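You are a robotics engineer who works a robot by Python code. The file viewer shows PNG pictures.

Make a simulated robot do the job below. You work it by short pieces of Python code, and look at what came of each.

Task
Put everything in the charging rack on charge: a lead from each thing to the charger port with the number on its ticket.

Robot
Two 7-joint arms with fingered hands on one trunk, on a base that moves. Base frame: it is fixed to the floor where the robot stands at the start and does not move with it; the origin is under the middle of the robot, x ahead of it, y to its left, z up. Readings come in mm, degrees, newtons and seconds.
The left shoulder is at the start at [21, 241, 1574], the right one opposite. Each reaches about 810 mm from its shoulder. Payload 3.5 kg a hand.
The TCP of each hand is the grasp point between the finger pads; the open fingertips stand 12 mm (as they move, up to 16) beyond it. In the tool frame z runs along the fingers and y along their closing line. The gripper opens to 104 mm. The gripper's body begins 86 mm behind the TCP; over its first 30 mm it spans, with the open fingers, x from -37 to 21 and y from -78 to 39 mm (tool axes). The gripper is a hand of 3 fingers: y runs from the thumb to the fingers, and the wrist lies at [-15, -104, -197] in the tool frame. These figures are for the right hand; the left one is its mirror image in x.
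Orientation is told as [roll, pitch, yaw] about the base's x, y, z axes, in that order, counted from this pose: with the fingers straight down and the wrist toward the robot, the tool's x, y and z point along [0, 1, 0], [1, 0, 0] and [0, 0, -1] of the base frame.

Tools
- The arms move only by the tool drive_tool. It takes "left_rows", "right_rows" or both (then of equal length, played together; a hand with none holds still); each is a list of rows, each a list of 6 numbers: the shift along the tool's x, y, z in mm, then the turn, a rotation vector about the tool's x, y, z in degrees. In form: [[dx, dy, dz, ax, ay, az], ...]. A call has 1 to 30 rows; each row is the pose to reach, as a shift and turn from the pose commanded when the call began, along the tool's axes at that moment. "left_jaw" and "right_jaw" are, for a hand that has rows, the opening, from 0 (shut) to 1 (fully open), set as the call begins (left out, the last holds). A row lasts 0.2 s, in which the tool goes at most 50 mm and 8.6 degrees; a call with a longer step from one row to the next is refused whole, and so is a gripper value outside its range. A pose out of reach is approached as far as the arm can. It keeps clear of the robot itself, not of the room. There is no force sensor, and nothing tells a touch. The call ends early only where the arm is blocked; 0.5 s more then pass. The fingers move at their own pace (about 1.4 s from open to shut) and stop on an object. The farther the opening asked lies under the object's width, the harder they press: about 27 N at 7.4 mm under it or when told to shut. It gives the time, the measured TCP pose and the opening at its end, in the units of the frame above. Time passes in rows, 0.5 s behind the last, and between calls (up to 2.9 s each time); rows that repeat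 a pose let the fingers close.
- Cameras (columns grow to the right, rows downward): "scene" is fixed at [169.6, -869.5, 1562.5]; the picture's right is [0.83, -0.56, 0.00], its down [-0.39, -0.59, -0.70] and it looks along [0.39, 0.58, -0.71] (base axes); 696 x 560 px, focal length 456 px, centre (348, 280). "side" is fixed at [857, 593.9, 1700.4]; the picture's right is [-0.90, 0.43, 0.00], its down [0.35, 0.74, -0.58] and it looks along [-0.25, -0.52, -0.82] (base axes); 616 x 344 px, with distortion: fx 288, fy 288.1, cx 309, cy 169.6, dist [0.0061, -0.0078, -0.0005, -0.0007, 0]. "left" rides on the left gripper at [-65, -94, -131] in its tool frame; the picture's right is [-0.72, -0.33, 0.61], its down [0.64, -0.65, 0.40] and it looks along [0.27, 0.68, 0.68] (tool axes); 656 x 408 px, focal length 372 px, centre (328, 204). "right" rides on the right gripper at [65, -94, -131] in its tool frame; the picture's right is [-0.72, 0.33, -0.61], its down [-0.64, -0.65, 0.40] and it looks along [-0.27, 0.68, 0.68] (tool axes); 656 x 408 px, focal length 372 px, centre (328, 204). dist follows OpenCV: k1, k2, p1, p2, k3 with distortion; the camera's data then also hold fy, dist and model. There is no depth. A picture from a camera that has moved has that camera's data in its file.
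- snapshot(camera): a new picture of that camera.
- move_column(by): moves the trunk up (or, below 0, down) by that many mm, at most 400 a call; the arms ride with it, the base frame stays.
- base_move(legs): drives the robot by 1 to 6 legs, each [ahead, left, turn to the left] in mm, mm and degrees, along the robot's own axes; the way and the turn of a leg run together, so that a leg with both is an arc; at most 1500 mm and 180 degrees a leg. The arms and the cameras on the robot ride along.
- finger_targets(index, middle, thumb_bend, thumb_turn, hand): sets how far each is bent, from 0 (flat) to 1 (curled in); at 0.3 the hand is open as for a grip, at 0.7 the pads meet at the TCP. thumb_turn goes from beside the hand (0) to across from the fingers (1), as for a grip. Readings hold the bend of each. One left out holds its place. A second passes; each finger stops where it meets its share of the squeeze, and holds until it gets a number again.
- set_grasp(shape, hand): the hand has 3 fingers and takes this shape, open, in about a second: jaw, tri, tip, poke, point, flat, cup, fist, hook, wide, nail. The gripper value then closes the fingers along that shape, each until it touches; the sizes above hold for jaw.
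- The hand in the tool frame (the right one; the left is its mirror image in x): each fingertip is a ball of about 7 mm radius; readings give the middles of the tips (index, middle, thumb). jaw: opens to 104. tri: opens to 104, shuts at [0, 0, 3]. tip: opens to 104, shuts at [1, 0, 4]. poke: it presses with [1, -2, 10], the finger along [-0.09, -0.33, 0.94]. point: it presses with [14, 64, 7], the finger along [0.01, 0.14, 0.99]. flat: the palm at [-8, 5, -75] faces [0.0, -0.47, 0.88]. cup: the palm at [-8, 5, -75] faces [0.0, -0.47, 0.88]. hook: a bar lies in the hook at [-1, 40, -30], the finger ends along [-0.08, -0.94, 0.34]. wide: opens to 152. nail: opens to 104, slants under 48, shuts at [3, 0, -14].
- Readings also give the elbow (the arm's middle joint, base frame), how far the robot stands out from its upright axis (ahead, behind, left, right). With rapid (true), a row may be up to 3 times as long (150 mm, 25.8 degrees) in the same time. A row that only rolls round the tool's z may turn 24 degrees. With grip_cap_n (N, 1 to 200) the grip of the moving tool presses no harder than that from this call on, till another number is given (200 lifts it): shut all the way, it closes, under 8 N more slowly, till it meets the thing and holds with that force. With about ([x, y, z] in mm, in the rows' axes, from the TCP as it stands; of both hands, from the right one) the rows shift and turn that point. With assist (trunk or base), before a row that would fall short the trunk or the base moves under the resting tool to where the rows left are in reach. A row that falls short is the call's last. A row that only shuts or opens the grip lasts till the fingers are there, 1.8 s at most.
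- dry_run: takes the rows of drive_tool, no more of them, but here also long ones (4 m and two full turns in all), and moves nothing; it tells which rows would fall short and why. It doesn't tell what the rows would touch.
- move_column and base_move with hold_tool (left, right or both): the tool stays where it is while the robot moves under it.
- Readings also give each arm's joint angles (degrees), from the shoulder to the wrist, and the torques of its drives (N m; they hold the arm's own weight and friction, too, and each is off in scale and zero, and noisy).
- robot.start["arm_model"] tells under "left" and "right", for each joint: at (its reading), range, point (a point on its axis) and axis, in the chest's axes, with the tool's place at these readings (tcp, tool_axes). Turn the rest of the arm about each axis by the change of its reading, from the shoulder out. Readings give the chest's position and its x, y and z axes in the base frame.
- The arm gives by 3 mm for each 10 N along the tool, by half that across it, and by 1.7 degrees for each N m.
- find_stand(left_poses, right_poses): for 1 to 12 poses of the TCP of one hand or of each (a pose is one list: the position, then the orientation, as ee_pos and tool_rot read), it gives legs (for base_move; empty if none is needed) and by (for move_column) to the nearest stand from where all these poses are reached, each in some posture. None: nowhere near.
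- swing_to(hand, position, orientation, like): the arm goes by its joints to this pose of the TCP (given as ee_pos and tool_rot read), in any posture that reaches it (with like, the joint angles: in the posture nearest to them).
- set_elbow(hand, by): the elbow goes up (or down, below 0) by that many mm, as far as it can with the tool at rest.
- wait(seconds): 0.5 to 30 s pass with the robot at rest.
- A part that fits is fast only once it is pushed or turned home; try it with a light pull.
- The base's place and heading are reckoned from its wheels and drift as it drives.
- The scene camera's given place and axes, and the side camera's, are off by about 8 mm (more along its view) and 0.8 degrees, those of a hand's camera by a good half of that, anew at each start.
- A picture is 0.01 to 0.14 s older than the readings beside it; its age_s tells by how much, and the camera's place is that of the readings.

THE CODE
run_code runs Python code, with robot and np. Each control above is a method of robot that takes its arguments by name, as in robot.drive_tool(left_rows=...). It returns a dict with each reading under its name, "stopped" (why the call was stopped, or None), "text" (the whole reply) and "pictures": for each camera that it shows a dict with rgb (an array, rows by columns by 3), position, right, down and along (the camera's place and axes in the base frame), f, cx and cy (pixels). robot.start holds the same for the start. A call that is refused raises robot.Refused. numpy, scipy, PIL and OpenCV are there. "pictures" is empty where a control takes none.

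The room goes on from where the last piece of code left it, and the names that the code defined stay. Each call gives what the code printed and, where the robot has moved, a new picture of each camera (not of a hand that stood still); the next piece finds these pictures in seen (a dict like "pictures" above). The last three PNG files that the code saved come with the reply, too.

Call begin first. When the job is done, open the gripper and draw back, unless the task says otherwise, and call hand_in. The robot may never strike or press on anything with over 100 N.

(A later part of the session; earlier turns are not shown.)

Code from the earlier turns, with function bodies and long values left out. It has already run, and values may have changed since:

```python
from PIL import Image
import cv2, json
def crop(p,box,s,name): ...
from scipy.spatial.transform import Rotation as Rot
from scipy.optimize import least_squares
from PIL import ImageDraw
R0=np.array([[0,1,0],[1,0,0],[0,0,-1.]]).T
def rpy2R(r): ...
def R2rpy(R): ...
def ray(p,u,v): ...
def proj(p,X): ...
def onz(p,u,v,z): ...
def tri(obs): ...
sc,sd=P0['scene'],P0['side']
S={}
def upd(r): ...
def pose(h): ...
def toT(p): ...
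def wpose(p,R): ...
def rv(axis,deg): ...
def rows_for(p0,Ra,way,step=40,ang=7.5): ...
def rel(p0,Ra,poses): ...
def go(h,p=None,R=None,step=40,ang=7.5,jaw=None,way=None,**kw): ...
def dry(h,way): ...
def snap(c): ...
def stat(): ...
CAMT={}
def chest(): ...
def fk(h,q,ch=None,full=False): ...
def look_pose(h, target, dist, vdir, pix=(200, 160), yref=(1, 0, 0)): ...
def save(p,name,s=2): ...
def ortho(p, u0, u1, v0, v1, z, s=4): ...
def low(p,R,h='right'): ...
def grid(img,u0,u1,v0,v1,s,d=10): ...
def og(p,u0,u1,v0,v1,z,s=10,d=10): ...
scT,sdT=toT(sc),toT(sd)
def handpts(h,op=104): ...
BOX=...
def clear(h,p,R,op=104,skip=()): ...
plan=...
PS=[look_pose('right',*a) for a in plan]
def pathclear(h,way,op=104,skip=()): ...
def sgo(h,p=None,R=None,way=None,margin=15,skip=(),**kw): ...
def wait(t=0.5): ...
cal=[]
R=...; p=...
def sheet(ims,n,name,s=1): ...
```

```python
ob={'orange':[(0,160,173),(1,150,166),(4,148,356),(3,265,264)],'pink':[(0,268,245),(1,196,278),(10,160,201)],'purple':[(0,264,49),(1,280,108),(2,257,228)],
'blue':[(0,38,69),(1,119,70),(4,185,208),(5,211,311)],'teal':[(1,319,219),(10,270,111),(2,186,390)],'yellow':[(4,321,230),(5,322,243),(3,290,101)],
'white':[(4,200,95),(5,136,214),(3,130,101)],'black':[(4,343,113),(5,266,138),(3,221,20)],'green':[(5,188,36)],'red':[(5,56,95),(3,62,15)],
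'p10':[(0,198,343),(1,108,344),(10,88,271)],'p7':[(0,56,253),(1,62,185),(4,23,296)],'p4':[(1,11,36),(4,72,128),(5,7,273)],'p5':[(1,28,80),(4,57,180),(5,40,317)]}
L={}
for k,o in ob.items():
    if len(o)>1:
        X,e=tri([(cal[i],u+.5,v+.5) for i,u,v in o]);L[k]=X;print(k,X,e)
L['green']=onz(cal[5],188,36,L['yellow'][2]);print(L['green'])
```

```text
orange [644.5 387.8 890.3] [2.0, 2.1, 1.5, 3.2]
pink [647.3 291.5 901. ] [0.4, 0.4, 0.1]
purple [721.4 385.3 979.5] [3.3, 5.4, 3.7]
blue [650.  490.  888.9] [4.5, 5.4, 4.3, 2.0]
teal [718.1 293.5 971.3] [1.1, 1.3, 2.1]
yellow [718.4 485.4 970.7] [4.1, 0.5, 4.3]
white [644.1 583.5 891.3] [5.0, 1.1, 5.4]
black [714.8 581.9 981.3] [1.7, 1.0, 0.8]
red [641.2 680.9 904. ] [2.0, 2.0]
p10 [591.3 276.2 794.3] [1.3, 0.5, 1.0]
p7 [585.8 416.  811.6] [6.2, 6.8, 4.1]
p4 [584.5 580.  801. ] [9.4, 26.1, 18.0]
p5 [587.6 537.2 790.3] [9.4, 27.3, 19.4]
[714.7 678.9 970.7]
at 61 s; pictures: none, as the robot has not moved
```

```python
DEV=['green','black','yellow','purple','teal','red','white','blue','orange','pink']
TICK=dict(green=4,black=6,yellow=2,purple=9,teal=7,red=3,white=1,blue=8,orange=5,pink=10)
for i in range(1,11): L['p%d'%i]=np.array([590.,276+46*(10-i),796.])
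def patch(p,X,e1=(1,0,0),e2=(0,1,0),a=12,b=15,s=5):
    # rows run along -e1, columns along -e2
    r=(a-(np.arange(int(2*a*s))+.5)/s);c=(b-(np.arange(int(2*b*s))+.5)/s)
    G=np.array(X)+r[:,None,None]*np.array(e1)+c[None,:,None]*np.array(e2)
    uv=proj(p,G).astype(np.float32)
    return cv2.remap(p['rgb'],uv[...,0]-.5,uv[...,1]-.5,cv2.INTER_CUBIC)
HM=np.zeros((408,656),np.uint8)
cv2.fillPoly(HM,[np.array([(335,175),(440,105),(470,92),(656,115),(656,408),(235,408),(270,345),(335,305),(370,235),(350,215)])],1)
def vis(p,X,m=12,mask=True):
    if (np.array(X)-p['position'])@p['along']<20: return False
    u,v=proj(p,X);H,W=p['rgb'].shape[:2]
    if not(m<u<W-m and m<v<H-m): return False
    if not mask or 'hand' not in p: return True
    if p['hand']=='left': u=656-u
    return HM[max(0,int(v-m)):int(v+m),max(0,int(u-m)):int(u+m)].max()==0
names=DEV+['p%d'%i for i in range(1,11)]
def showall(cal,names,name):
    sheet([patch(c,L[n]) if vis(c,L[n]) else np.zeros((120,150,3),np.uint8) for n in names for c in cal],len(cal),name)
showall(cal,names[:10],'a.png');showall(cal,names[10:],'b.png')
```

```text
at 61 s; pictures: a.png, b.png
```

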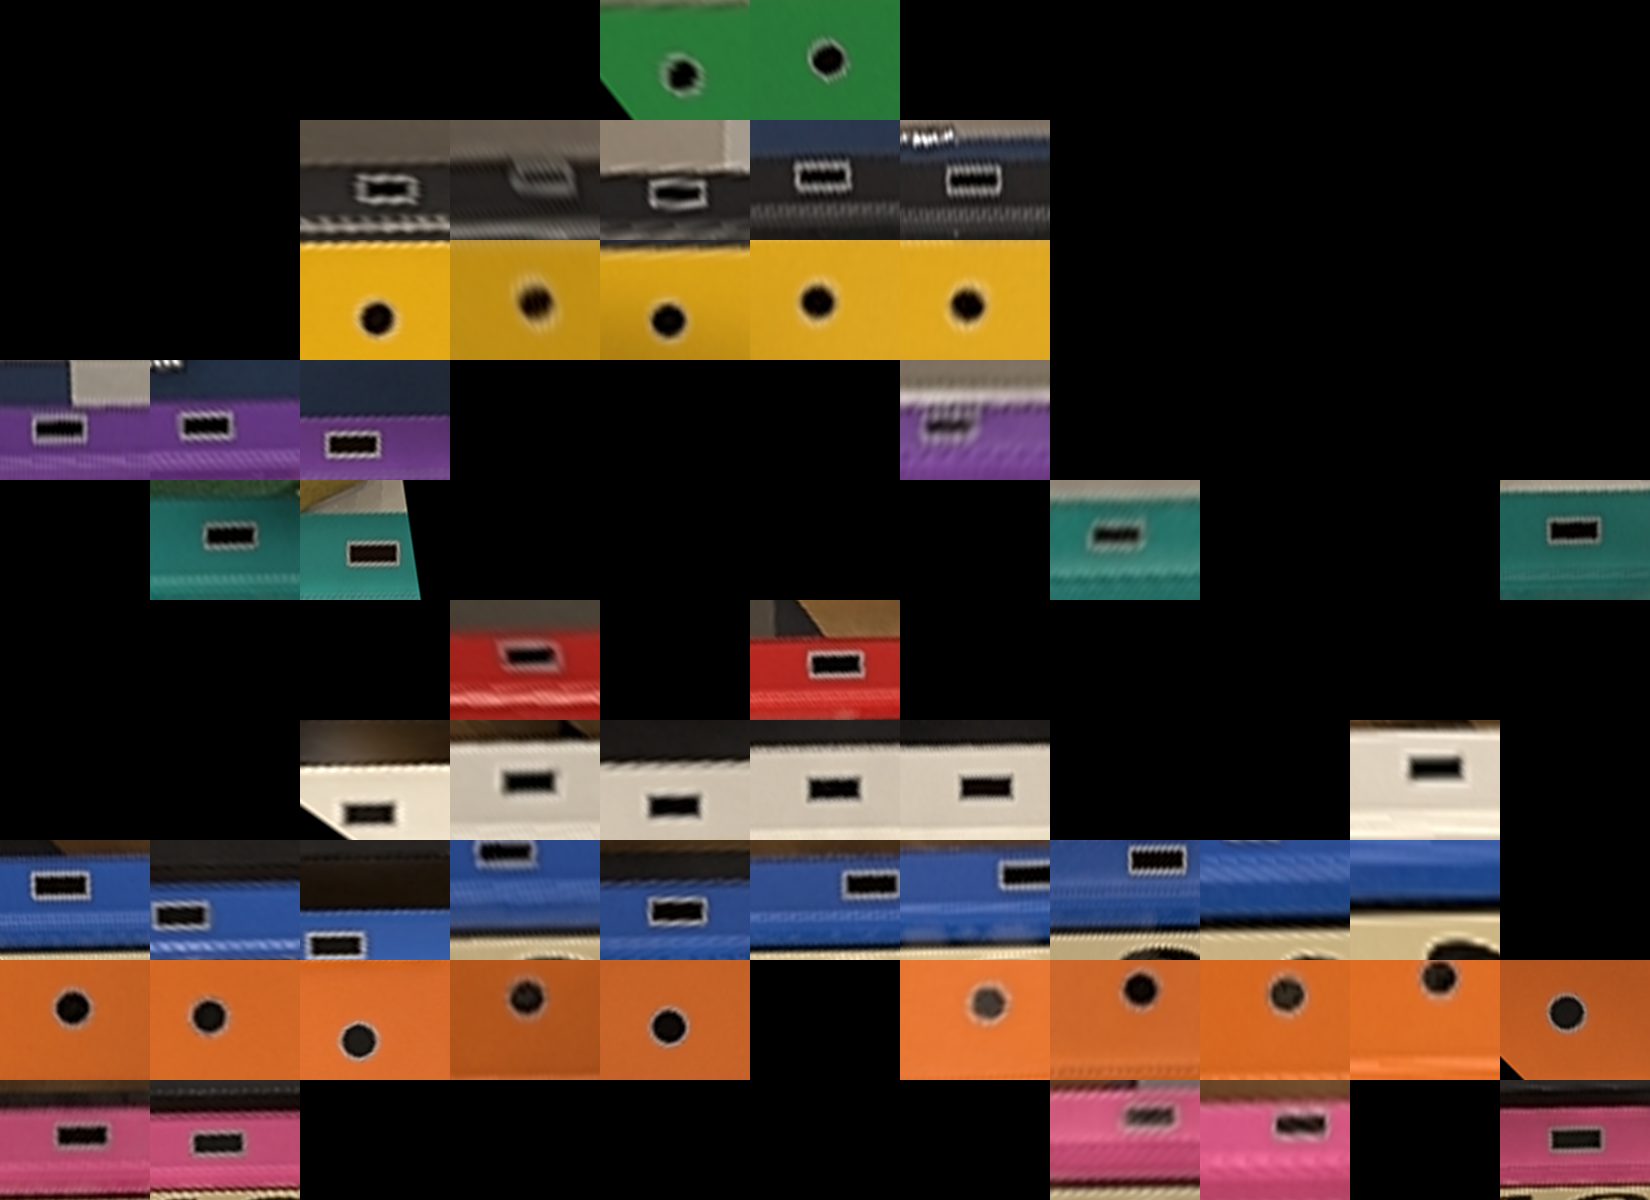

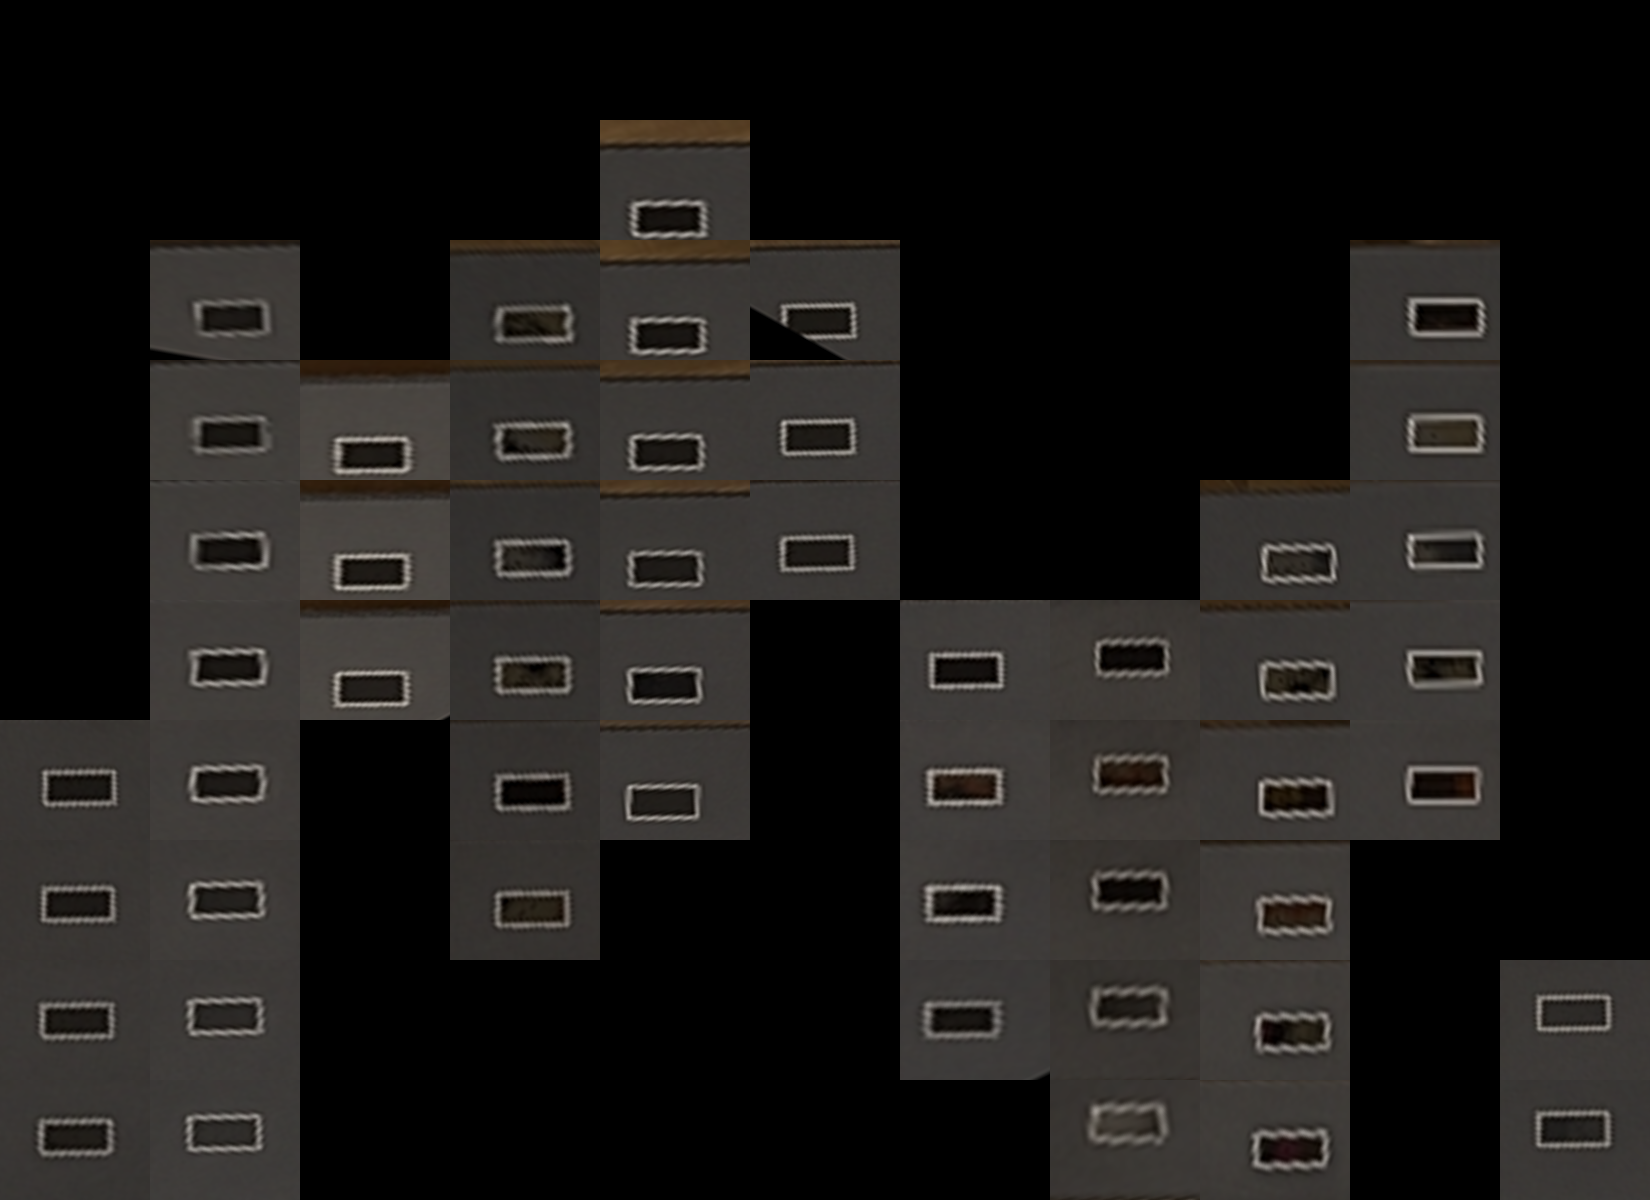

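```python
def kind(n): return 'A' if n[0]=='p' and n[1].isdigit() else ('R' if n in('green','yellow','orange') else 'C')
def tmpl(k,s=5,blur=0.35):
    hu,hv={'A':(5.6,9.6),'C':(3.8,7.4),'R':(5.6,5.6)}[k]
    ss=s*4;r=(np.arange(int(round(2*hu*s))*4)+.5)/ss;c=(np.arange(int(round(2*hv*s))*4)+.5)/ss
    U,V=np.meshgrid(r-r.mean(),c-c.mean(),indexing='ij')
    if k=='R': d=np.hypot(U,V)-3.3
    else:
        a,b={'A':(2.85,6.75),'C':(1.85,4.8)}[k]; d=np.maximum(abs(U)-a,abs(V)-b)
    t=np.where(d<0,0.25 if k=='A' else 0,np.where(d<0.7,1,0.35 if k=='A' else 0.7)).astype(np.float32)
    t=cv2.GaussianBlur(t,(0,0),blur*ss); return cv2.resize(t,None,fx=.25,fy=.25,interpolation=cv2.INTER_AREA)
def subpix(M):
    _,mx,_,(x,y)=cv2.minMaxLoc(M)
    if x in(0,M.shape[1]-1) or y in(0,M.shape[0]-1): return x,y,0
    fx=.5*(M[y,x-1]-M[y,x+1])/(M[y,x-1]-2*M[y,x]+M[y,x+1]-1e-9);fy=.5*(M[y-1,x]-M[y+1,x])/(M[y-1,x]-2*M[y,x]+M[y+1,x]-1e-9)
    return x+fx,y+fy,mx
def findsock(p,X,k,rng=7,s=5):
    t=tmpl(k,s,0.35 if p.get('hand')!='left' else 0.6);a=t.shape[0]/2/s+rng;b=t.shape[1]/2/s+rng
    a=round(a*s)/s;b=round(b*s)/s
    g=patch(p,X,a=a+1e-6,b=b+1e-6,s=s).astype(np.float32).max(2)
    x,y,sc_=subpix(cv2.matchTemplate(g,t,cv2.TM_CCOEFF_NORMED))
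    Y=np.array(X)+[a-(y+t.shape[0]/2)/s,b-(x+t.shape[1]/2)/s,0]
    return Y,sc_
def recam(q,camt=None):
    c,Rc=(camt or CAM[q['hand']]);p,R=q['tool'];M=R@Rc
    q=dict(q);q['position']=p+R@c;q['right'],q['down'],q['along']=M.T;return q
CAM={h:(CAMT[h][0].copy(),Rot.from_matrix(CAMT[h][1]).as_matrix()) for h in CAMT}
def collect(ims,rng=7,thr=0.6,names=names):
    O=[]
    for i,c in enumerate(ims):
        for n in names:
            if not vis(c,L[n]): continue
            d=c['position']-L[n]
            if d[2]/np.linalg.norm(d)<0.42: continue
            Y,s_=findsock(c,L[n],kind(n),rng)
            if s_>thr: O.append((i,n,proj(c,Y),s_))
    return O
def ba(ims,O,h,sp=0.3,sr=0.08,fixL=False,fitf=False):
    ns=sorted({o[1] for o in O});ix={n:i for i,n in enumerate(ns)}
    I=np.array([o[0] for o in O]);J=np.array([ix[o[1]] for o in O]);UV=np.array([o[2] for o in O])
    L0=np.array([L[n] for n in ns]);c0,Rc0=CAM[h];n=len(ims)
    Pt=np.array([q['tool'][0] for q in ims]);Rt=np.array([q['tool'][1] for q in ims])
    def unpack(x): return c0+x[:3],Rc0@Rot.from_rotvec(np.radians(x[3:6])).as_matrix(),x[7:7+6*n].reshape(n,6),L0+x[7+6*n:].reshape(-1,3)
    def res(x):
        c,Rc,D,X=unpack(x)
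        R=Rot.from_rotvec(np.radians(D[:,3:])).as_matrix()@Rt;C=Pt+D[:,:3]+R@c;M=R@Rc
        d=np.einsum('ni,nij->nj',X[J]-C[I],M[I]);uv=d[:,:2]/d[:,2:]*(372.5+x[6])+[328,204]
        return np.r_[((uv-UV)/0.2).ravel(),(D[:,:3]/sp).ravel(),(D[:,3:]/sr).ravel(),x[:3]/8,x[3:6]/1.5,x[6]/(3 if fitf else 1e-3),x[7+6*n:]/(0.05 if fixL else 30)]
    r=least_squares(res,np.zeros(7+6*n+3*len(ns)),loss='soft_l1',f_scale=2)
    c,Rc,D,X=unpack(r.x);e=r.fun[:2*len(O)].reshape(-1,2)*0.2
    cov=np.linalg.inv(r.jac.T@r.jac)
    with np.printoptions(precision=2):
        print('cam',c,'drot',r.x[3:6],'df',r.x[6],'sd',np.sqrt(np.diag(cov))[:7]);print('px rms',np.sqrt((e**2).mean()),'med',np.median(abs(e)),len(O));print(D)
    return (c,Rc),dict(zip(ns,X)),D,e
L['blue']=np.array([645,485,901.])
O=collect(cal)
ct,Ln,D,e=ba(cal,O,'right')
for n in names:
    if n in Ln: print(n,Ln[n],sum(o[1]==n for o in O))
```

```text
cam [  63.82  -95.03 -127.68] drot [-0.15 -0.03 -0.14] df -1.563703125280684e-07 sd [0.37 0.38 0.56 0.07 0.06 0.07 0.  ]
px rms 0.04717149385064954 med 0.02764793726852588 96
[[ 0.85 -0.59  0.45 -0.05 -0.1  -0.07]
 [ 0.16  0.21  0.19  0.1  -0.04 -0.05]
 [ 0.05  0.1  -0.09  0.08 -0.02  0.01]
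 [-0.31  0.25 -0.69 -0.05  0.06  0.02]
 [ 0.16 -0.03 -0.07 -0.   -0.01 -0.07]
 [-0.22 -0.   -0.02 -0.05  0.06  0.07]
 [-0.21  0.01  0.39  0.04  0.05 -0.06]
 [ 0.29  0.21 -0.28  0.03 -0.    0.07]
 [ 0.11  0.19  0.36 -0.02 -0.08  0.03]
 [-0.13 -0.3  -0.12 -0.04  0.05  0.01]
 [-0.56 -0.21 -0.18  0.01  0.03 -0.01]]
green [713.  675.2 966.3] 2
yellow [716.7 483.6 965.9] 5
purple [718.5 387.8 975.6] 4
teal [719.9 291.6 963.9] 4
red [636.5 674.2 902.9] 2
white [638.  578.2 891. ] 6
blue [639.7 482.4 902.9] 10
orange [641.3 386.3 892.9] 9
pink [642.9 290.3 902.9] 5
p3 [583.7 596.3 791. ] 4
p4 [584.4 550.3 791. ] 5
p5 [585.2 504.3 791.1] 7
p6 [586.  458.3 791.1] 8
p7 [586.7 412.4 791. ] 8
p8 [587.5 366.4 791.1] 6
p9 [588.2 320.4 791.1] 6
p10 [589.  274.5 791.2] 5
at 61 s; pictures: none, as the robot has not moved
```

```python
CAM['right']=ct;L.update(Ln)
for i in(1,2): L['p%d'%i]=L['p3']+(L['p3']-L['p4'])*(3-i)
L['black']=np.array([714.8,579.5,975.6])
cal=[recam(c) for c in cal]
CAMT['right']=CAM['right']
sgo('right',[470,230,1080],R0)
planL=[([660,630,860],350,[0.6,-0.1,-1],(170,190),(1,0,0)),
([660,630,860],370,[0.3,-0.4,-1],(170,190),(1,-0.7,0)),
([660,600,860],370,[0.2,-0.6,-1],(150,120),(0.3,-1,0)),
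([660,560,860],380,[0.9,-0.5,-1],(200,200),(1,-0.4,0)),
([660,480,860],370,[0.5,-0.5,-1],(200,120),(0.6,-1,0)),
([660,480,860],360,[0.6,-0.1,-1],(140,220),(1,-0.3,0)),
([660,580,860],380,[0.7,0.3,-1],(140,220),(1,0,0)),
([660,630,860],380,[0.7,0.2,-1],(200,120),(1,0.5,0)),
([660,630,860],330,[1.2,-0.2,-1],(200,160),(1,0.8,0)),
([660,580,860],330,[1.2,-0.6,-1],(200,160),(1,0.4,0)),
([660,660,860],340,[0.3,0,-1],(120,160),(1,0,0))]
PS=[look_pose('left',*a) for a in planL]
print([clear('left',p,R) for p,R in PS]); print(dry('left',PS))
calL=[]
for i,(p,R) in enumerate(PS):
    if i==10: sgo('left',[500,720,1030])
    sgo('left',p,R); wait(1.0); calL.append(snap('left'))
sgo('left',[470,830,1080],R0)
O=collect(calL)
ct,Ln,D,e=ba(calL,O,'left')
for n in names:
    if n in Ln: print(n,Ln[n],Ln[n]-L[n],sum(o[1]==n for o in O))
```

```text
[(69.6, 'back'), (42.9, 'back'), (54.2, 'back'), (90.1, 'back'), (50.7, 'back'), (77.1, 'back'), (116.2, 'back'), (126.8, 'front'), (78.5, 'front'), (50.3, 'front'), (55.1, 'back')]
every row is in reach
left fingertips at the last pose, as now bent (base frame): [[901.0, 458.0, 1034.0], [908.0, 473.0, 1037.0], [796.0, 503.0, 1064.0]]
go err left 3.4 0.3
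go err left 3.7 0.4
cam [ -59.45  -92.82 -126.33] drot [ 0.11 -0.41 -0.02] df -5.735229997971531e-07 sd [0.66 0.62 0.82 0.1  0.09 0.11 0.  ]
px rms 0.07442242262100239 med 0.03940791499147167 63
[[ 0.19  0.04  0.29  0.01 -0.07  0.02]
 [ 0.4  -0.01  0.2  -0.    0.01  0.  ]
 [-0.07  0.07  0.04 -0.02  0.03 -0.02]
 [-0.68 -0.4  -0.23 -0.08  0.12  0.03]
 [ 0.    0.    0.    0.   -0.    0.  ]
 [ 0.    0.5   0.29 -0.01  0.03  0.09]
 [-0.67  0.2   0.27  0.08  0.11  0.04]
 [-0.05 -0.17 -0.22  0.04  0.05 -0.12]
 [ 1.01  0.68  0.19  0.12 -0.14  0.05]
 [-0.19 -0.65 -0.89  0.03  0.03 -0.06]
 [ 0.17 -0.21 -0.28 -0.07 -0.08  0.03]]
green [714.2 676.2 964.5] [ 1.3  1.  -1.8] 6
yellow [717.5 484.2 964.5] [ 0.8  0.5 -1.3] 3
purple [718.5 388.6 975. ] [ 0.   0.8 -0.5] 1
red [637.1 674.8 901.6] [ 0.7  0.6 -1.3] 7
white [639.  578.7 889.5] [ 1.   0.5 -1.4] 8
blue [639.8 482.9 902.8] [ 0.1  0.5 -0.1] 2
orange [641.6 387.4 892.6] [ 0.4  1.1 -0.3] 1
p1 [583.1 688.6 789.2] [ 1.   0.2 -1.7] 7
p2 [584.  642.6 789.3] [ 1.1  0.2 -1.6] 7
p3 [584.8 596.6 789.3] [ 1.1  0.2 -1.7] 7
p4 [585.6 550.6 789.4] [ 1.2  0.2 -1.7] 6
p5 [586.4 504.6 789.7] [ 1.2  0.3 -1.4] 5
p6 [587.3 458.3 789.3] [ 1.4 -0.1 -1.8] 3
at 93 s; pictures: scene, right, left, side
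```

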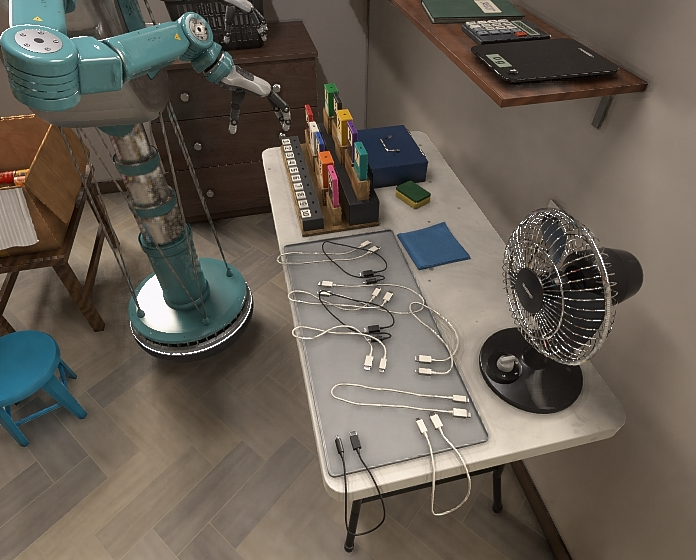

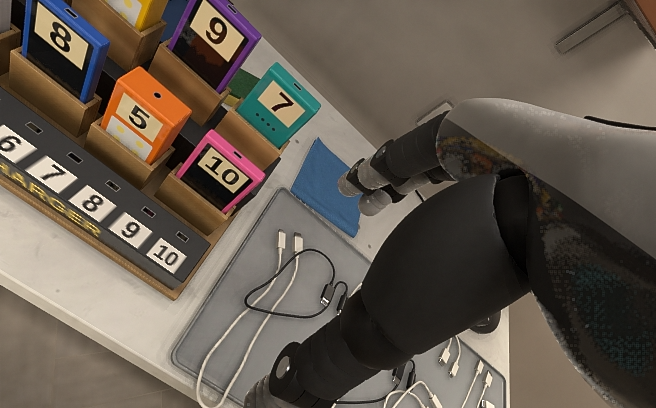

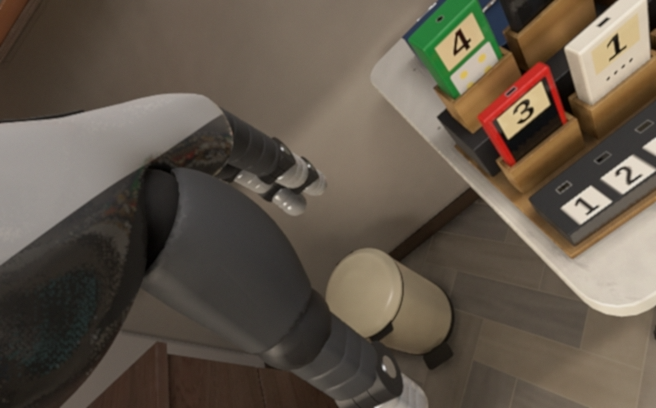

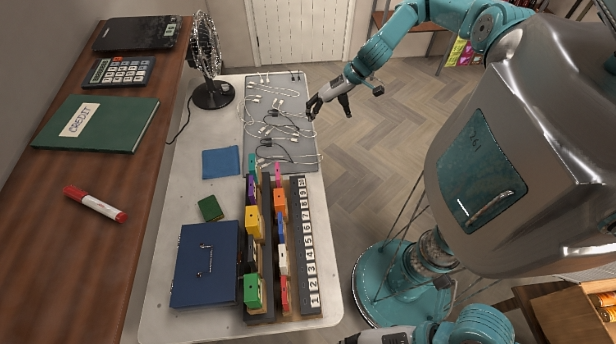

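```python
CAM['left']=ct;calL=[recam(c) for c in calL]
def kind(n): return 'A' if n[0]=='p' and n[1].isdigit() else ('R' if n in('green','yellow','orange') else ('K' if n=='black' else 'C'))
def tmpl(k,s=5,blur=0.35):
    hu,hv={'A':(5.6,9.6),'C':(3.8,7.4),'K':(3.4,7.4),'R':(5.6,5.6)}[k]
    ss=s*4;r=(np.arange(int(round(2*hu*s))*4)+.5)/ss;c=(np.arange(int(round(2*hv*s))*4)+.5)/ss
    U,V=np.meshgrid(r-r.mean(),c-c.mean(),indexing='ij')
    if k=='R': d=np.hypot(U,V)-3.3
    else:
        a,b={'A':(2.85,6.75),'C':(1.85,4.8),'K':(1.85,4.8)}[k]; d=np.maximum(abs(U)-a,abs(V)-b)
    t=np.where(d<0,{'A':.25,'K':.1}.get(k,0),np.where(d<0.7,1,{'A':.35,'K':.25}.get(k,.7))).astype(np.float32)
    t=cv2.GaussianBlur(t,(0,0),blur*ss); return cv2.resize(t,None,fx=.25,fy=.25,interpolation=cv2.INTER_AREA)
def ba2(ims,O,sp=0.4,sr=0.08,fitf=False):
    ns=sorted({o[1] for o in O});ix={n:i for i,n in enumerate(ns)}
    I=np.array([o[0] for o in O]);J=np.array([ix[o[1]] for o in O]);UV=np.array([o[2] for o in O])
    L0=np.array([L[n] for n in ns]);n=len(ims);H=np.array([0 if q['hand']=='left' else 1 for q in ims])
    c0=np.array([CAM['left'][0],CAM['right'][0]]);Rc0=np.array([CAM['left'][1],CAM['right'][1]])
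    Pt=np.array([q['tool'][0] for q in ims]);Rt=np.array([q['tool'][1] for q in ims])
    def unpack(x):
        y=x[:14].reshape(2,7)
        return c0+y[:,:3],Rc0@Rot.from_rotvec(np.radians(y[:,3:6])).as_matrix(),y[:,6],x[14:14+6*n].reshape(n,6),L0+x[14+6*n:].reshape(-1,3)
    def res(x):
        c,Rc,df,D,X=unpack(x)
        R=Rot.from_rotvec(np.radians(D[:,3:])).as_matrix()@Rt;C=Pt+D[:,:3]+np.einsum('nij,nj->ni',R,c[H]);M=R@Rc[H]
        d=np.einsum('ni,nij->nj',X[J]-C[I],M[I]);uv=d[:,:2]/d[:,2:]*(372.5+df[H[I]])[:,None]+[328,204]
        return np.r_[((uv-UV)/0.1).ravel(),(D[:,:3]/sp).ravel(),(D[:,3:]/sr).ravel(),df/(3 if fitf else 1e-3),x[14+6*n:]/30]
    r=least_squares(res,np.zeros(14+6*n+3*len(ns)),loss='soft_l1',f_scale=2,x_scale='jac')
    c,Rc,df,D,X=unpack(r.x);e=r.fun[:2*len(O)].reshape(-1,2)*0.1
    cov=np.linalg.inv(r.jac.T@r.jac)
    with np.printoptions(precision=2):
        print('cam',c,'d',r.x[:14],'sd',np.sqrt(np.diag(cov))[:14]);print('px rms',np.sqrt((e**2).mean()),len(O),'pose rms',np.sqrt((D**2).mean(0)))
    return {'left':(c[0],Rc[0]),'right':(c[1],Rc[1])},dict(zip(ns,X)),D
L['black']=np.array([714.8,579.5,975.6])
ims=cal+calL;O=collect(ims,rng=5)
_=ba2(ims,O,fitf=True)
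Cn,Ln,D=ba2(ims,O)
CAM.update(Cn);CAMT.update(Cn);L.update(Ln)
for n in names: print(n,L[n],sum(o[1]==n for o in O))
def snap(c):
    r=robot.snapshot(camera=c)
    q=toT(r['pictures'][c])
    if c in('left','right'): q['tool']=pose(c); q['hand']=c; q['tips']=np.array(S[c+'_fingertips']); q=recam(q)
    return q
def jaw(h,v,n=1,**kw):
    return upd(robot.drive_tool(**{h+'_rows':[[0]*6]*n,h+'_jaw':v},**kw))
for shp in('tip','nail'):
    upd(robot.set_grasp(shape=shp,hand='left'))
    for v in(0.5,0.3,0.2,0.12,0.05,0):
        jaw('left',v);print(shp,v,S['left_opening'],S['left_fingertips'],S['left_bend'])
```

```text
cam [[ -59.48  -93.14 -127.65]
 [  63.95  -95.05 -127.37]] d [-0.03 -0.32 -1.32  0.01  0.08  0.09  0.2   0.13 -0.02  0.31 -0.01  0.03  0.02  0.12] sd [0.3  0.45 0.6  0.05 0.04 0.06 0.55 0.29 0.37 0.54 0.05 0.04 0.05 0.42]
px rms 0.033240324416907774 191 pose rms [0.57 0.47 0.49 0.06 0.06 0.06]
cam [[ -59.46  -93.05 -127.56]
 [  63.93  -95.   -127.32]] d [-0.   -0.23 -1.23  0.01  0.07  0.09  0.    0.11  0.03  0.36 -0.01  0.04  0.02  0.  ] sd [0.3  0.37 0.52 0.05 0.04 0.06 0.   0.28 0.34 0.5  0.05 0.04 0.05 0.  ]
px rms 0.033233833800025016 191 pose rms [0.57 0.47 0.49 0.06 0.06 0.06]
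green [714.  675.7 965.3] 8
black [715.5 579.7 975.4] 9
yellow [717.  483.6 965.4] 9
purple [718.7 387.6 975.3] 6
teal [720.2 291.5 963.4] 4
red [636.9 674.5 902.3] 12
white [638.4 578.4 890.3] 15
blue [640.  482.4 902.4] 16
orange [641.5 386.3 892.4] 12
pink [643.1 290.3 902.5] 5
p1 [582.6 688.6 790.2] 8
p2 [583.4 642.5 790.3] 9
p3 [584.1 596.5 790.2] 13
p4 [584.8 550.5 790.3] 14
p5 [585.5 504.4 790.4] 14
p6 [586.3 458.4 790.4] 12
p7 [587.  412.4 790.3] 9
p8 [587.8 366.4 790.4] 6
p9 [588.5 320.4 790.4] 6
p10 [589.3 274.3 790.4] 4
tip 0.5 52.3 [[0.3, 33.2, 3.8], [9.3, -2.7, -47.7], [0.4, -34.0, 3.5]] [0.5, 0.93, 0.51, 1.0]
tip 0.3 29.8 [[0.0, 20.9, 3.8], [9.4, -4.8, -47.6], [0.3, -22.2, 2.9]] [0.58, 0.93, 0.59, 1.0]
tip 0.2 16.3 [[-1.6, 15.1, 3.5], [9.2, -3.7, -47.5], [0.2, -15.8, 3.3]] [0.63, 0.93, 0.64, 1.0]
tip 0.12 12.1 [[-1.0, 12.5, 4.1], [9.2, -3.8, -46.7], [0.0, -12.8, 3.0]] [0.65, 0.93, 0.65, 1.0]
tip 0.05 6.9 [[-2.8, 5.9, 2.6], [8.8, -3.7, -48.3], [0.0, -6.7, 1.9]] [0.71, 0.94, 0.67, 1.0]
tip 0 0.0 [[-1.7, 4.1, 3.4], [9.6, -2.4, -49.4], [2.3, -2.8, 3.3]] [0.7, 0.95, 0.7, 1.0]
nail 0.5 53.5 [[-0.9, 32.0, -10.5], [9.4, -4.6, -47.5], [-1.6, -32.2, -9.3]] [0.58, 0.93, 0.38, 1.0]
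nail 0.3 29.8 [[-2.2, 20.2, -15.0], [9.4, -4.6, -47.5], [-1.9, -22.2, -15.6]] [0.71, 0.93, 0.5, 1.0]
nail 0.2 20.1 [[-2.0, 17.4, -14.4], [9.4, -4.6, -47.5], [-2.3, -18.2, -15.9]] [0.72, 0.93, 0.5, 1.0]
nail 0.12 11.9 [[-2.3, 10.7, -15.2], [9.8, -4.1, -48.2], [-3.3, -12.2, -16.1]] [0.75, 0.94, 0.5, 1.0]
nail 0.05 6.2 [[-3.7, 9.8, -14.4], [8.2, -4.5, -46.9], [-1.8, -10.1, -14.9]] [0.74, 0.93, 0.5, 1.0]
nail 0 0.0 [[-4.0, 4.4, -15.2], [9.2, -3.7, -50.3], [-3.3, -6.3, -15.2]] [0.77, 0.95, 0.51, 1.0]
at 109 s; pictures: scene, left, side
```

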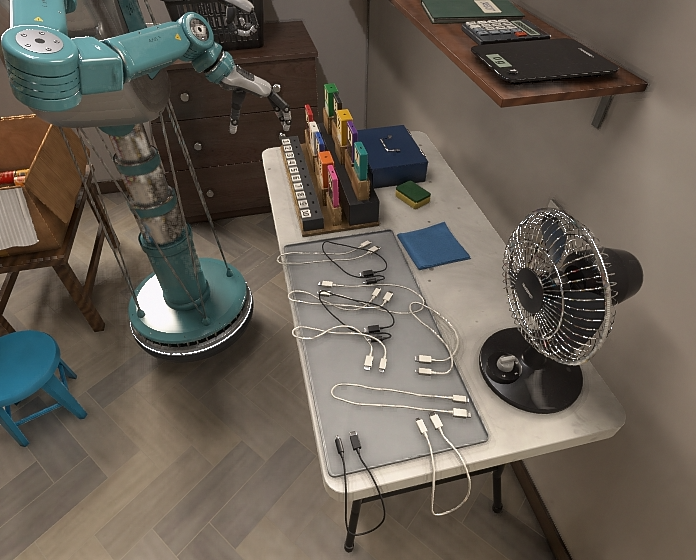

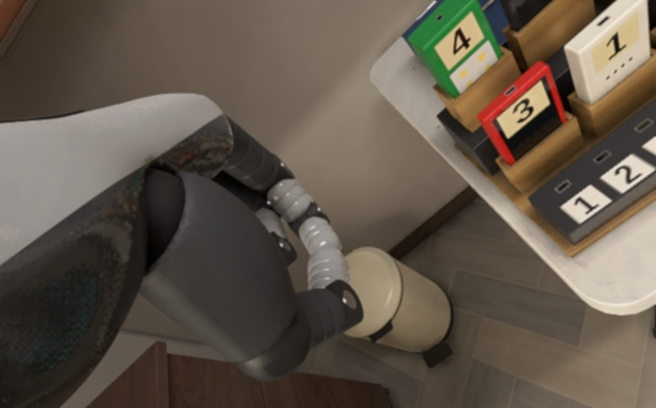

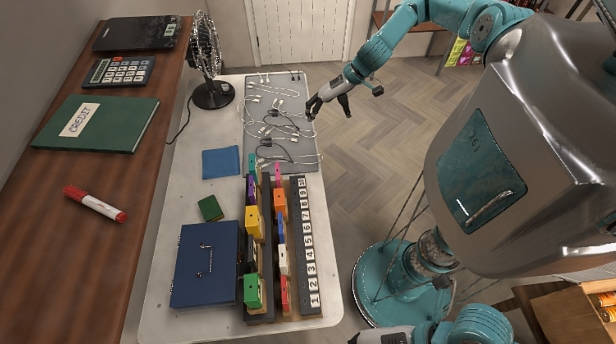

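```python
def Rins(h,b=45,yaw=0):
    b=np.radians(b);z=np.array([np.cos(b),0,-np.sin(b)]);y=np.array([0,1. if h=='right' else -1.,0])
    return rv([0,0,1],yaw)@np.stack([np.cross(y,z),y,z],1)
upd(robot.set_grasp(shape='tip',hand='left'));upd(robot.set_grasp(shape='tip',hand='right'))
jaw('left',0.15);jaw('right',0.15)
print(dry('left',[([560,600,1010],Rins('left'))]));print(dry('right',[([560,500,1060],Rins('right'))]))
sgo('left',[560,600,1010],Rins('left'));sgo('right',[560,500,1060],Rins('right'));stat()
q=snap('right');save(q,'a.png')
upd(robot.set_grasp(shape='nail',hand='left'));jaw('left',0.15)
q=snap('right');save(q,'b.png')
```

```text
every row is in reach
left fingertips at the last pose, as now bent (base frame): [[732.0, 349.0, 1009.0], [711.0, 376.0, 1051.0], [742.0, 378.0, 1009.0]]
every row is in reach
right fingertips at the last pose, as now bent (base frame): [[705.0, 281.0, 1057.0], [674.0, 277.0, 1100.0], [696.0, 257.0, 1059.0]]
go err left 3.2 0.4
base [ 98.6 554.7] -0.3 chest [ 111.3  552.3 1378.6] t 121.7
left [ 562.   598.2 1011.6] rpy [ 45.2  -0.3 -89.8] open 15.9 q [46.6, 38.4, -78.5, 110.3, 17.8, -36.5, -17.2] elb [ 317.8  958.  1199.7]
right [ 561.7  500.1 1060.1] rpy [-45.1   0.2  89.9] open 14.6 q [46.0, 38.7, -70.0, 116.6, 27.2, -44.9, -25.7] elb [ 310.5  142.3 1205.4]
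at 125 s; pictures: scene, right, left, side, a.png, b.png
```

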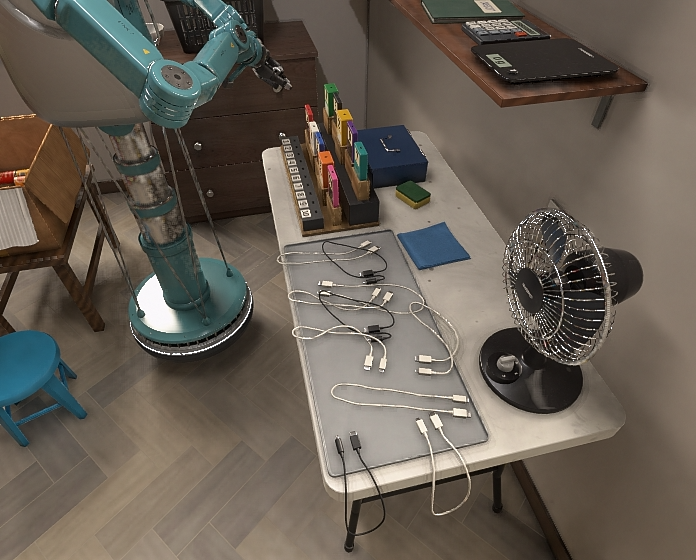

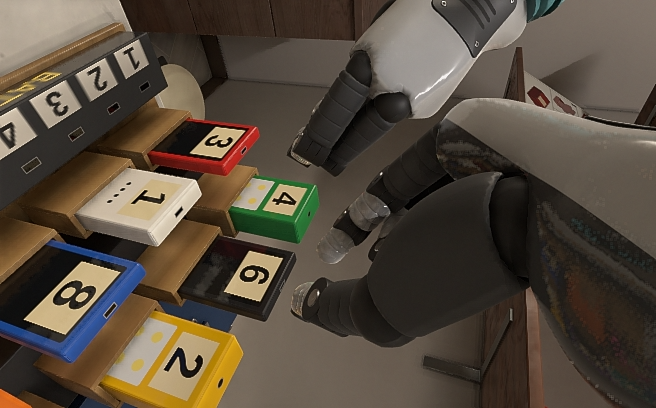

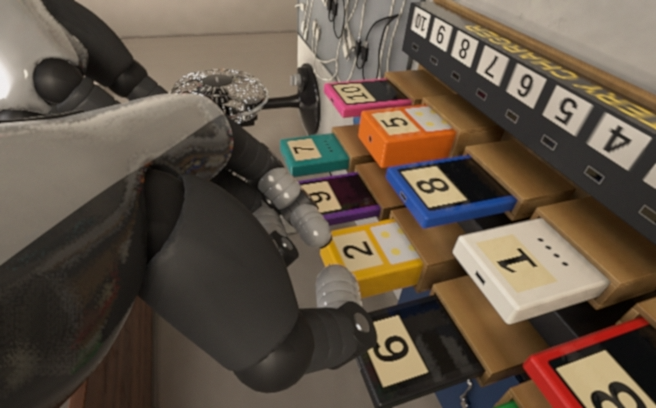

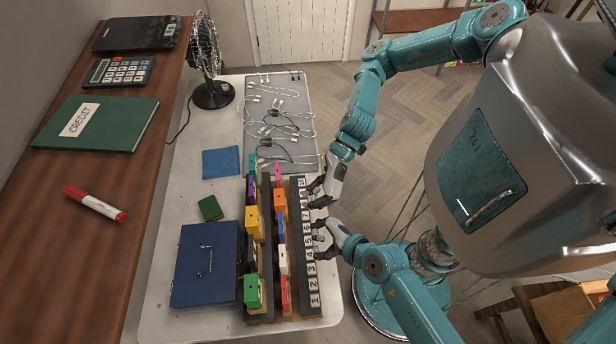

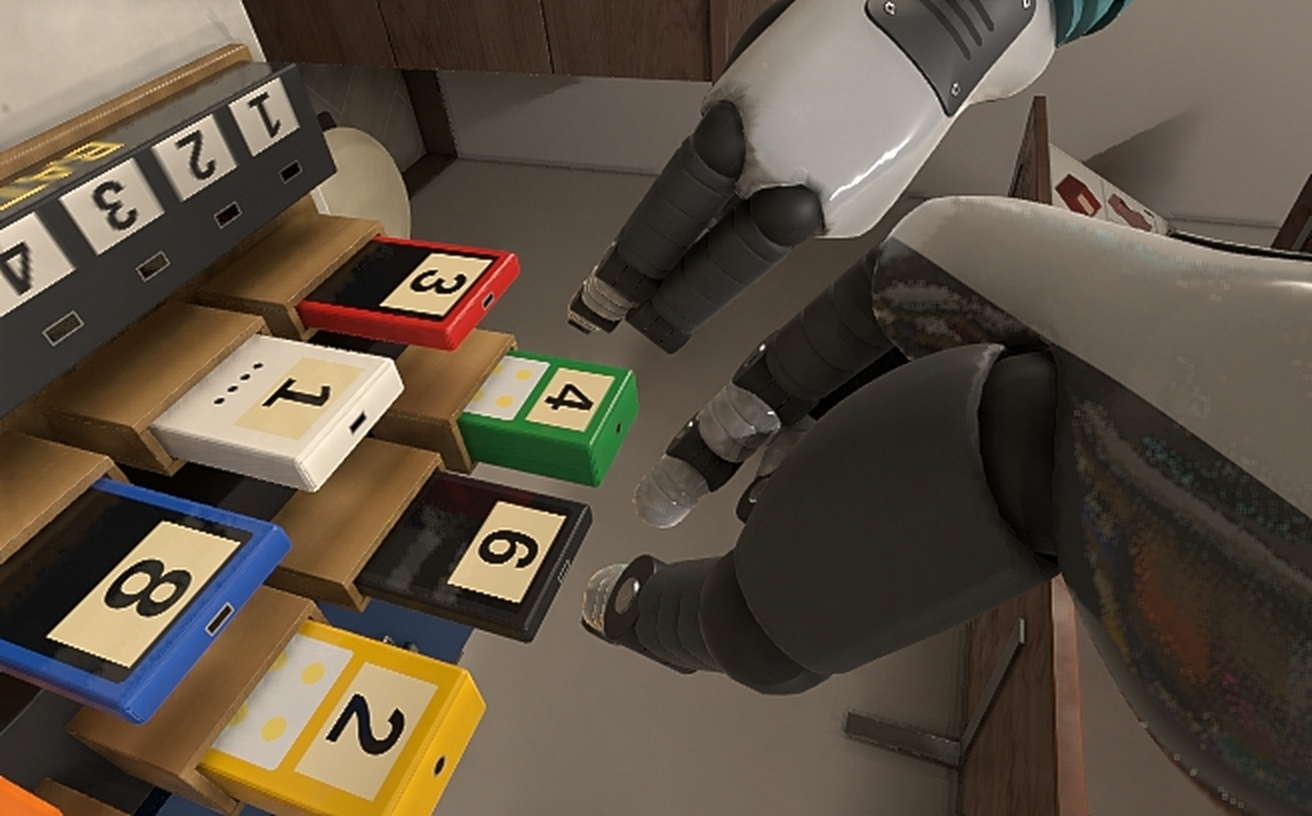

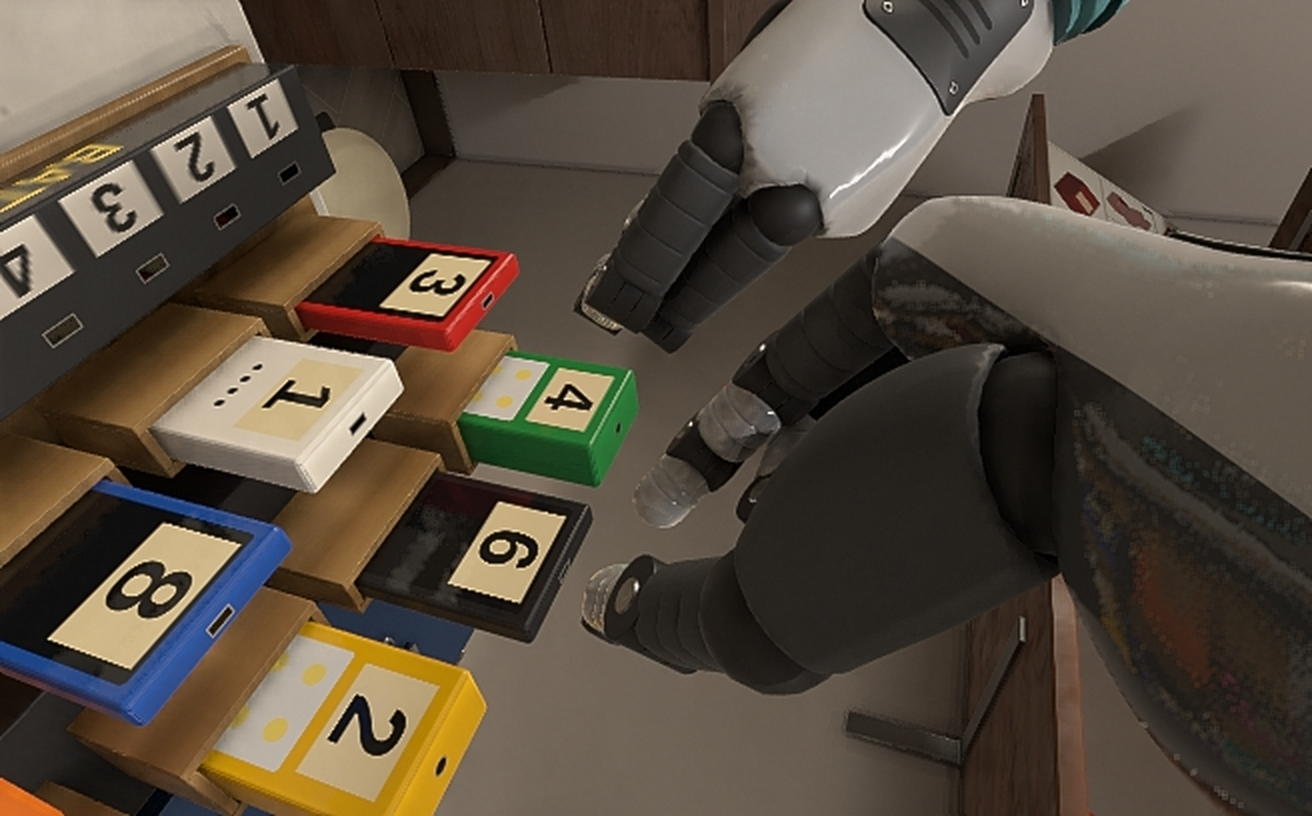

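```python
sgo('right',[520,440,1170],Rins('right'))
q=snap('right');o,d=ray(q,170,200);P=o+d*230
z=np.array([0,-0.6,-0.8]);z-=d*(z@d);z/=np.linalg.norm(z);Rl=np.stack([d,np.cross(z,d),z],1)
print(P,R2rpy(Rl),clear('left',P,Rl,20));print(dry('left',[(P,Rl)]))
sgo('left',P,Rl);wait()
def toolview(q,h,plane='yz',s=6,a=(-110,25),b=(-80,70),off=0):
    p,R=pose(h)
    zz=np.arange(a[0],a[1],1/s);yy=np.arange(b[0],b[1],1/s)
    ax=R[:,1] if plane=='yz' else R[:,0]; n=R[:,0] if plane=='yz' else R[:,1]
    G=p+off*n+zz[:,None,None]*R[:,2]+yy[None,:,None]*ax
    uv=proj(q,G).astype(np.float32);im=Image.fromarray(cv2.remap(q['rgb'],uv[...,0]-.5,uv[...,1]-.5,cv2.INTER_CUBIC));dr=ImageDraw.Draw(im)
    for z_ in range(int(np.ceil(a[0]/10))*10,a[1],10):
        dr.text((0,(z_-a[0])*s),str(z_),fill=(255,0,0))
        for y_ in range(int(np.ceil(b[0]/10))*10,b[1],10):
            x,y=(y_-b[0])*s,(z_-a[0])*s;dr.ellipse([x-1,y-1,x+1,y+1],fill=(255,0,0))
    for y_ in range(int(np.ceil(b[0]/10))*10,b[1],10): dr.text(((y_-b[0])*s,0),str(y_),fill=(255,0,0))
    return im
out=[]
for shp in('tip','nail','jaw'):
    upd(robot.set_grasp(shape=shp,hand='left'))
    for v in(0.27,0.14):
        jaw('left',v);q=snap('right');out.append(toolview(q,'left',s=4));print(shp,v,S['left_opening'],S['left_fingertips'])
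sheet([out[i] for i in(0,2,4,1,3,5)],3,'a.png')
```

```text
[ 519.3  460.7 1068.3] [-42.6 -21.1 -31. ] (170.7, 'back')
every row is in reach
left fingertips at the last pose, as now bent (base frame): [[658.0, 247.0, 1085.0], [668.0, 285.0, 1093.0], [641.0, 270.0, 1075.0]]
tip 0.27 26.6 [[-0.1, 21.3, 4.1], [8.3, -4.3, -47.2], [0.1, -21.8, 3.6]]
tip 0.14 13.2 [[-1.3, 14.1, 4.4], [9.5, -4.2, -47.9], [-0.4, -14.6, 2.8]]
nail 0.27 28.5 [[-2.1, 21.6, -14.3], [9.4, -3.9, -46.5], [-2.3, -22.5, -14.9]]
nail 0.14 14.2 [[-3.1, 14.6, -14.3], [9.4, -3.9, -46.5], [-2.9, -15.4, -14.6]]
jaw 0.27 28.1 [[-5.8, 21.0, 3.9], [11.0, 20.6, 2.6], [-0.2, -22.2, 3.4]]
jaw 0.14 13.2 [[-6.2, 6.7, 1.5], [10.4, 10.1, 2.1], [-1.2, -5.6, -0.6]]
at 142 s; pictures: scene, right, left, side, a.png
```

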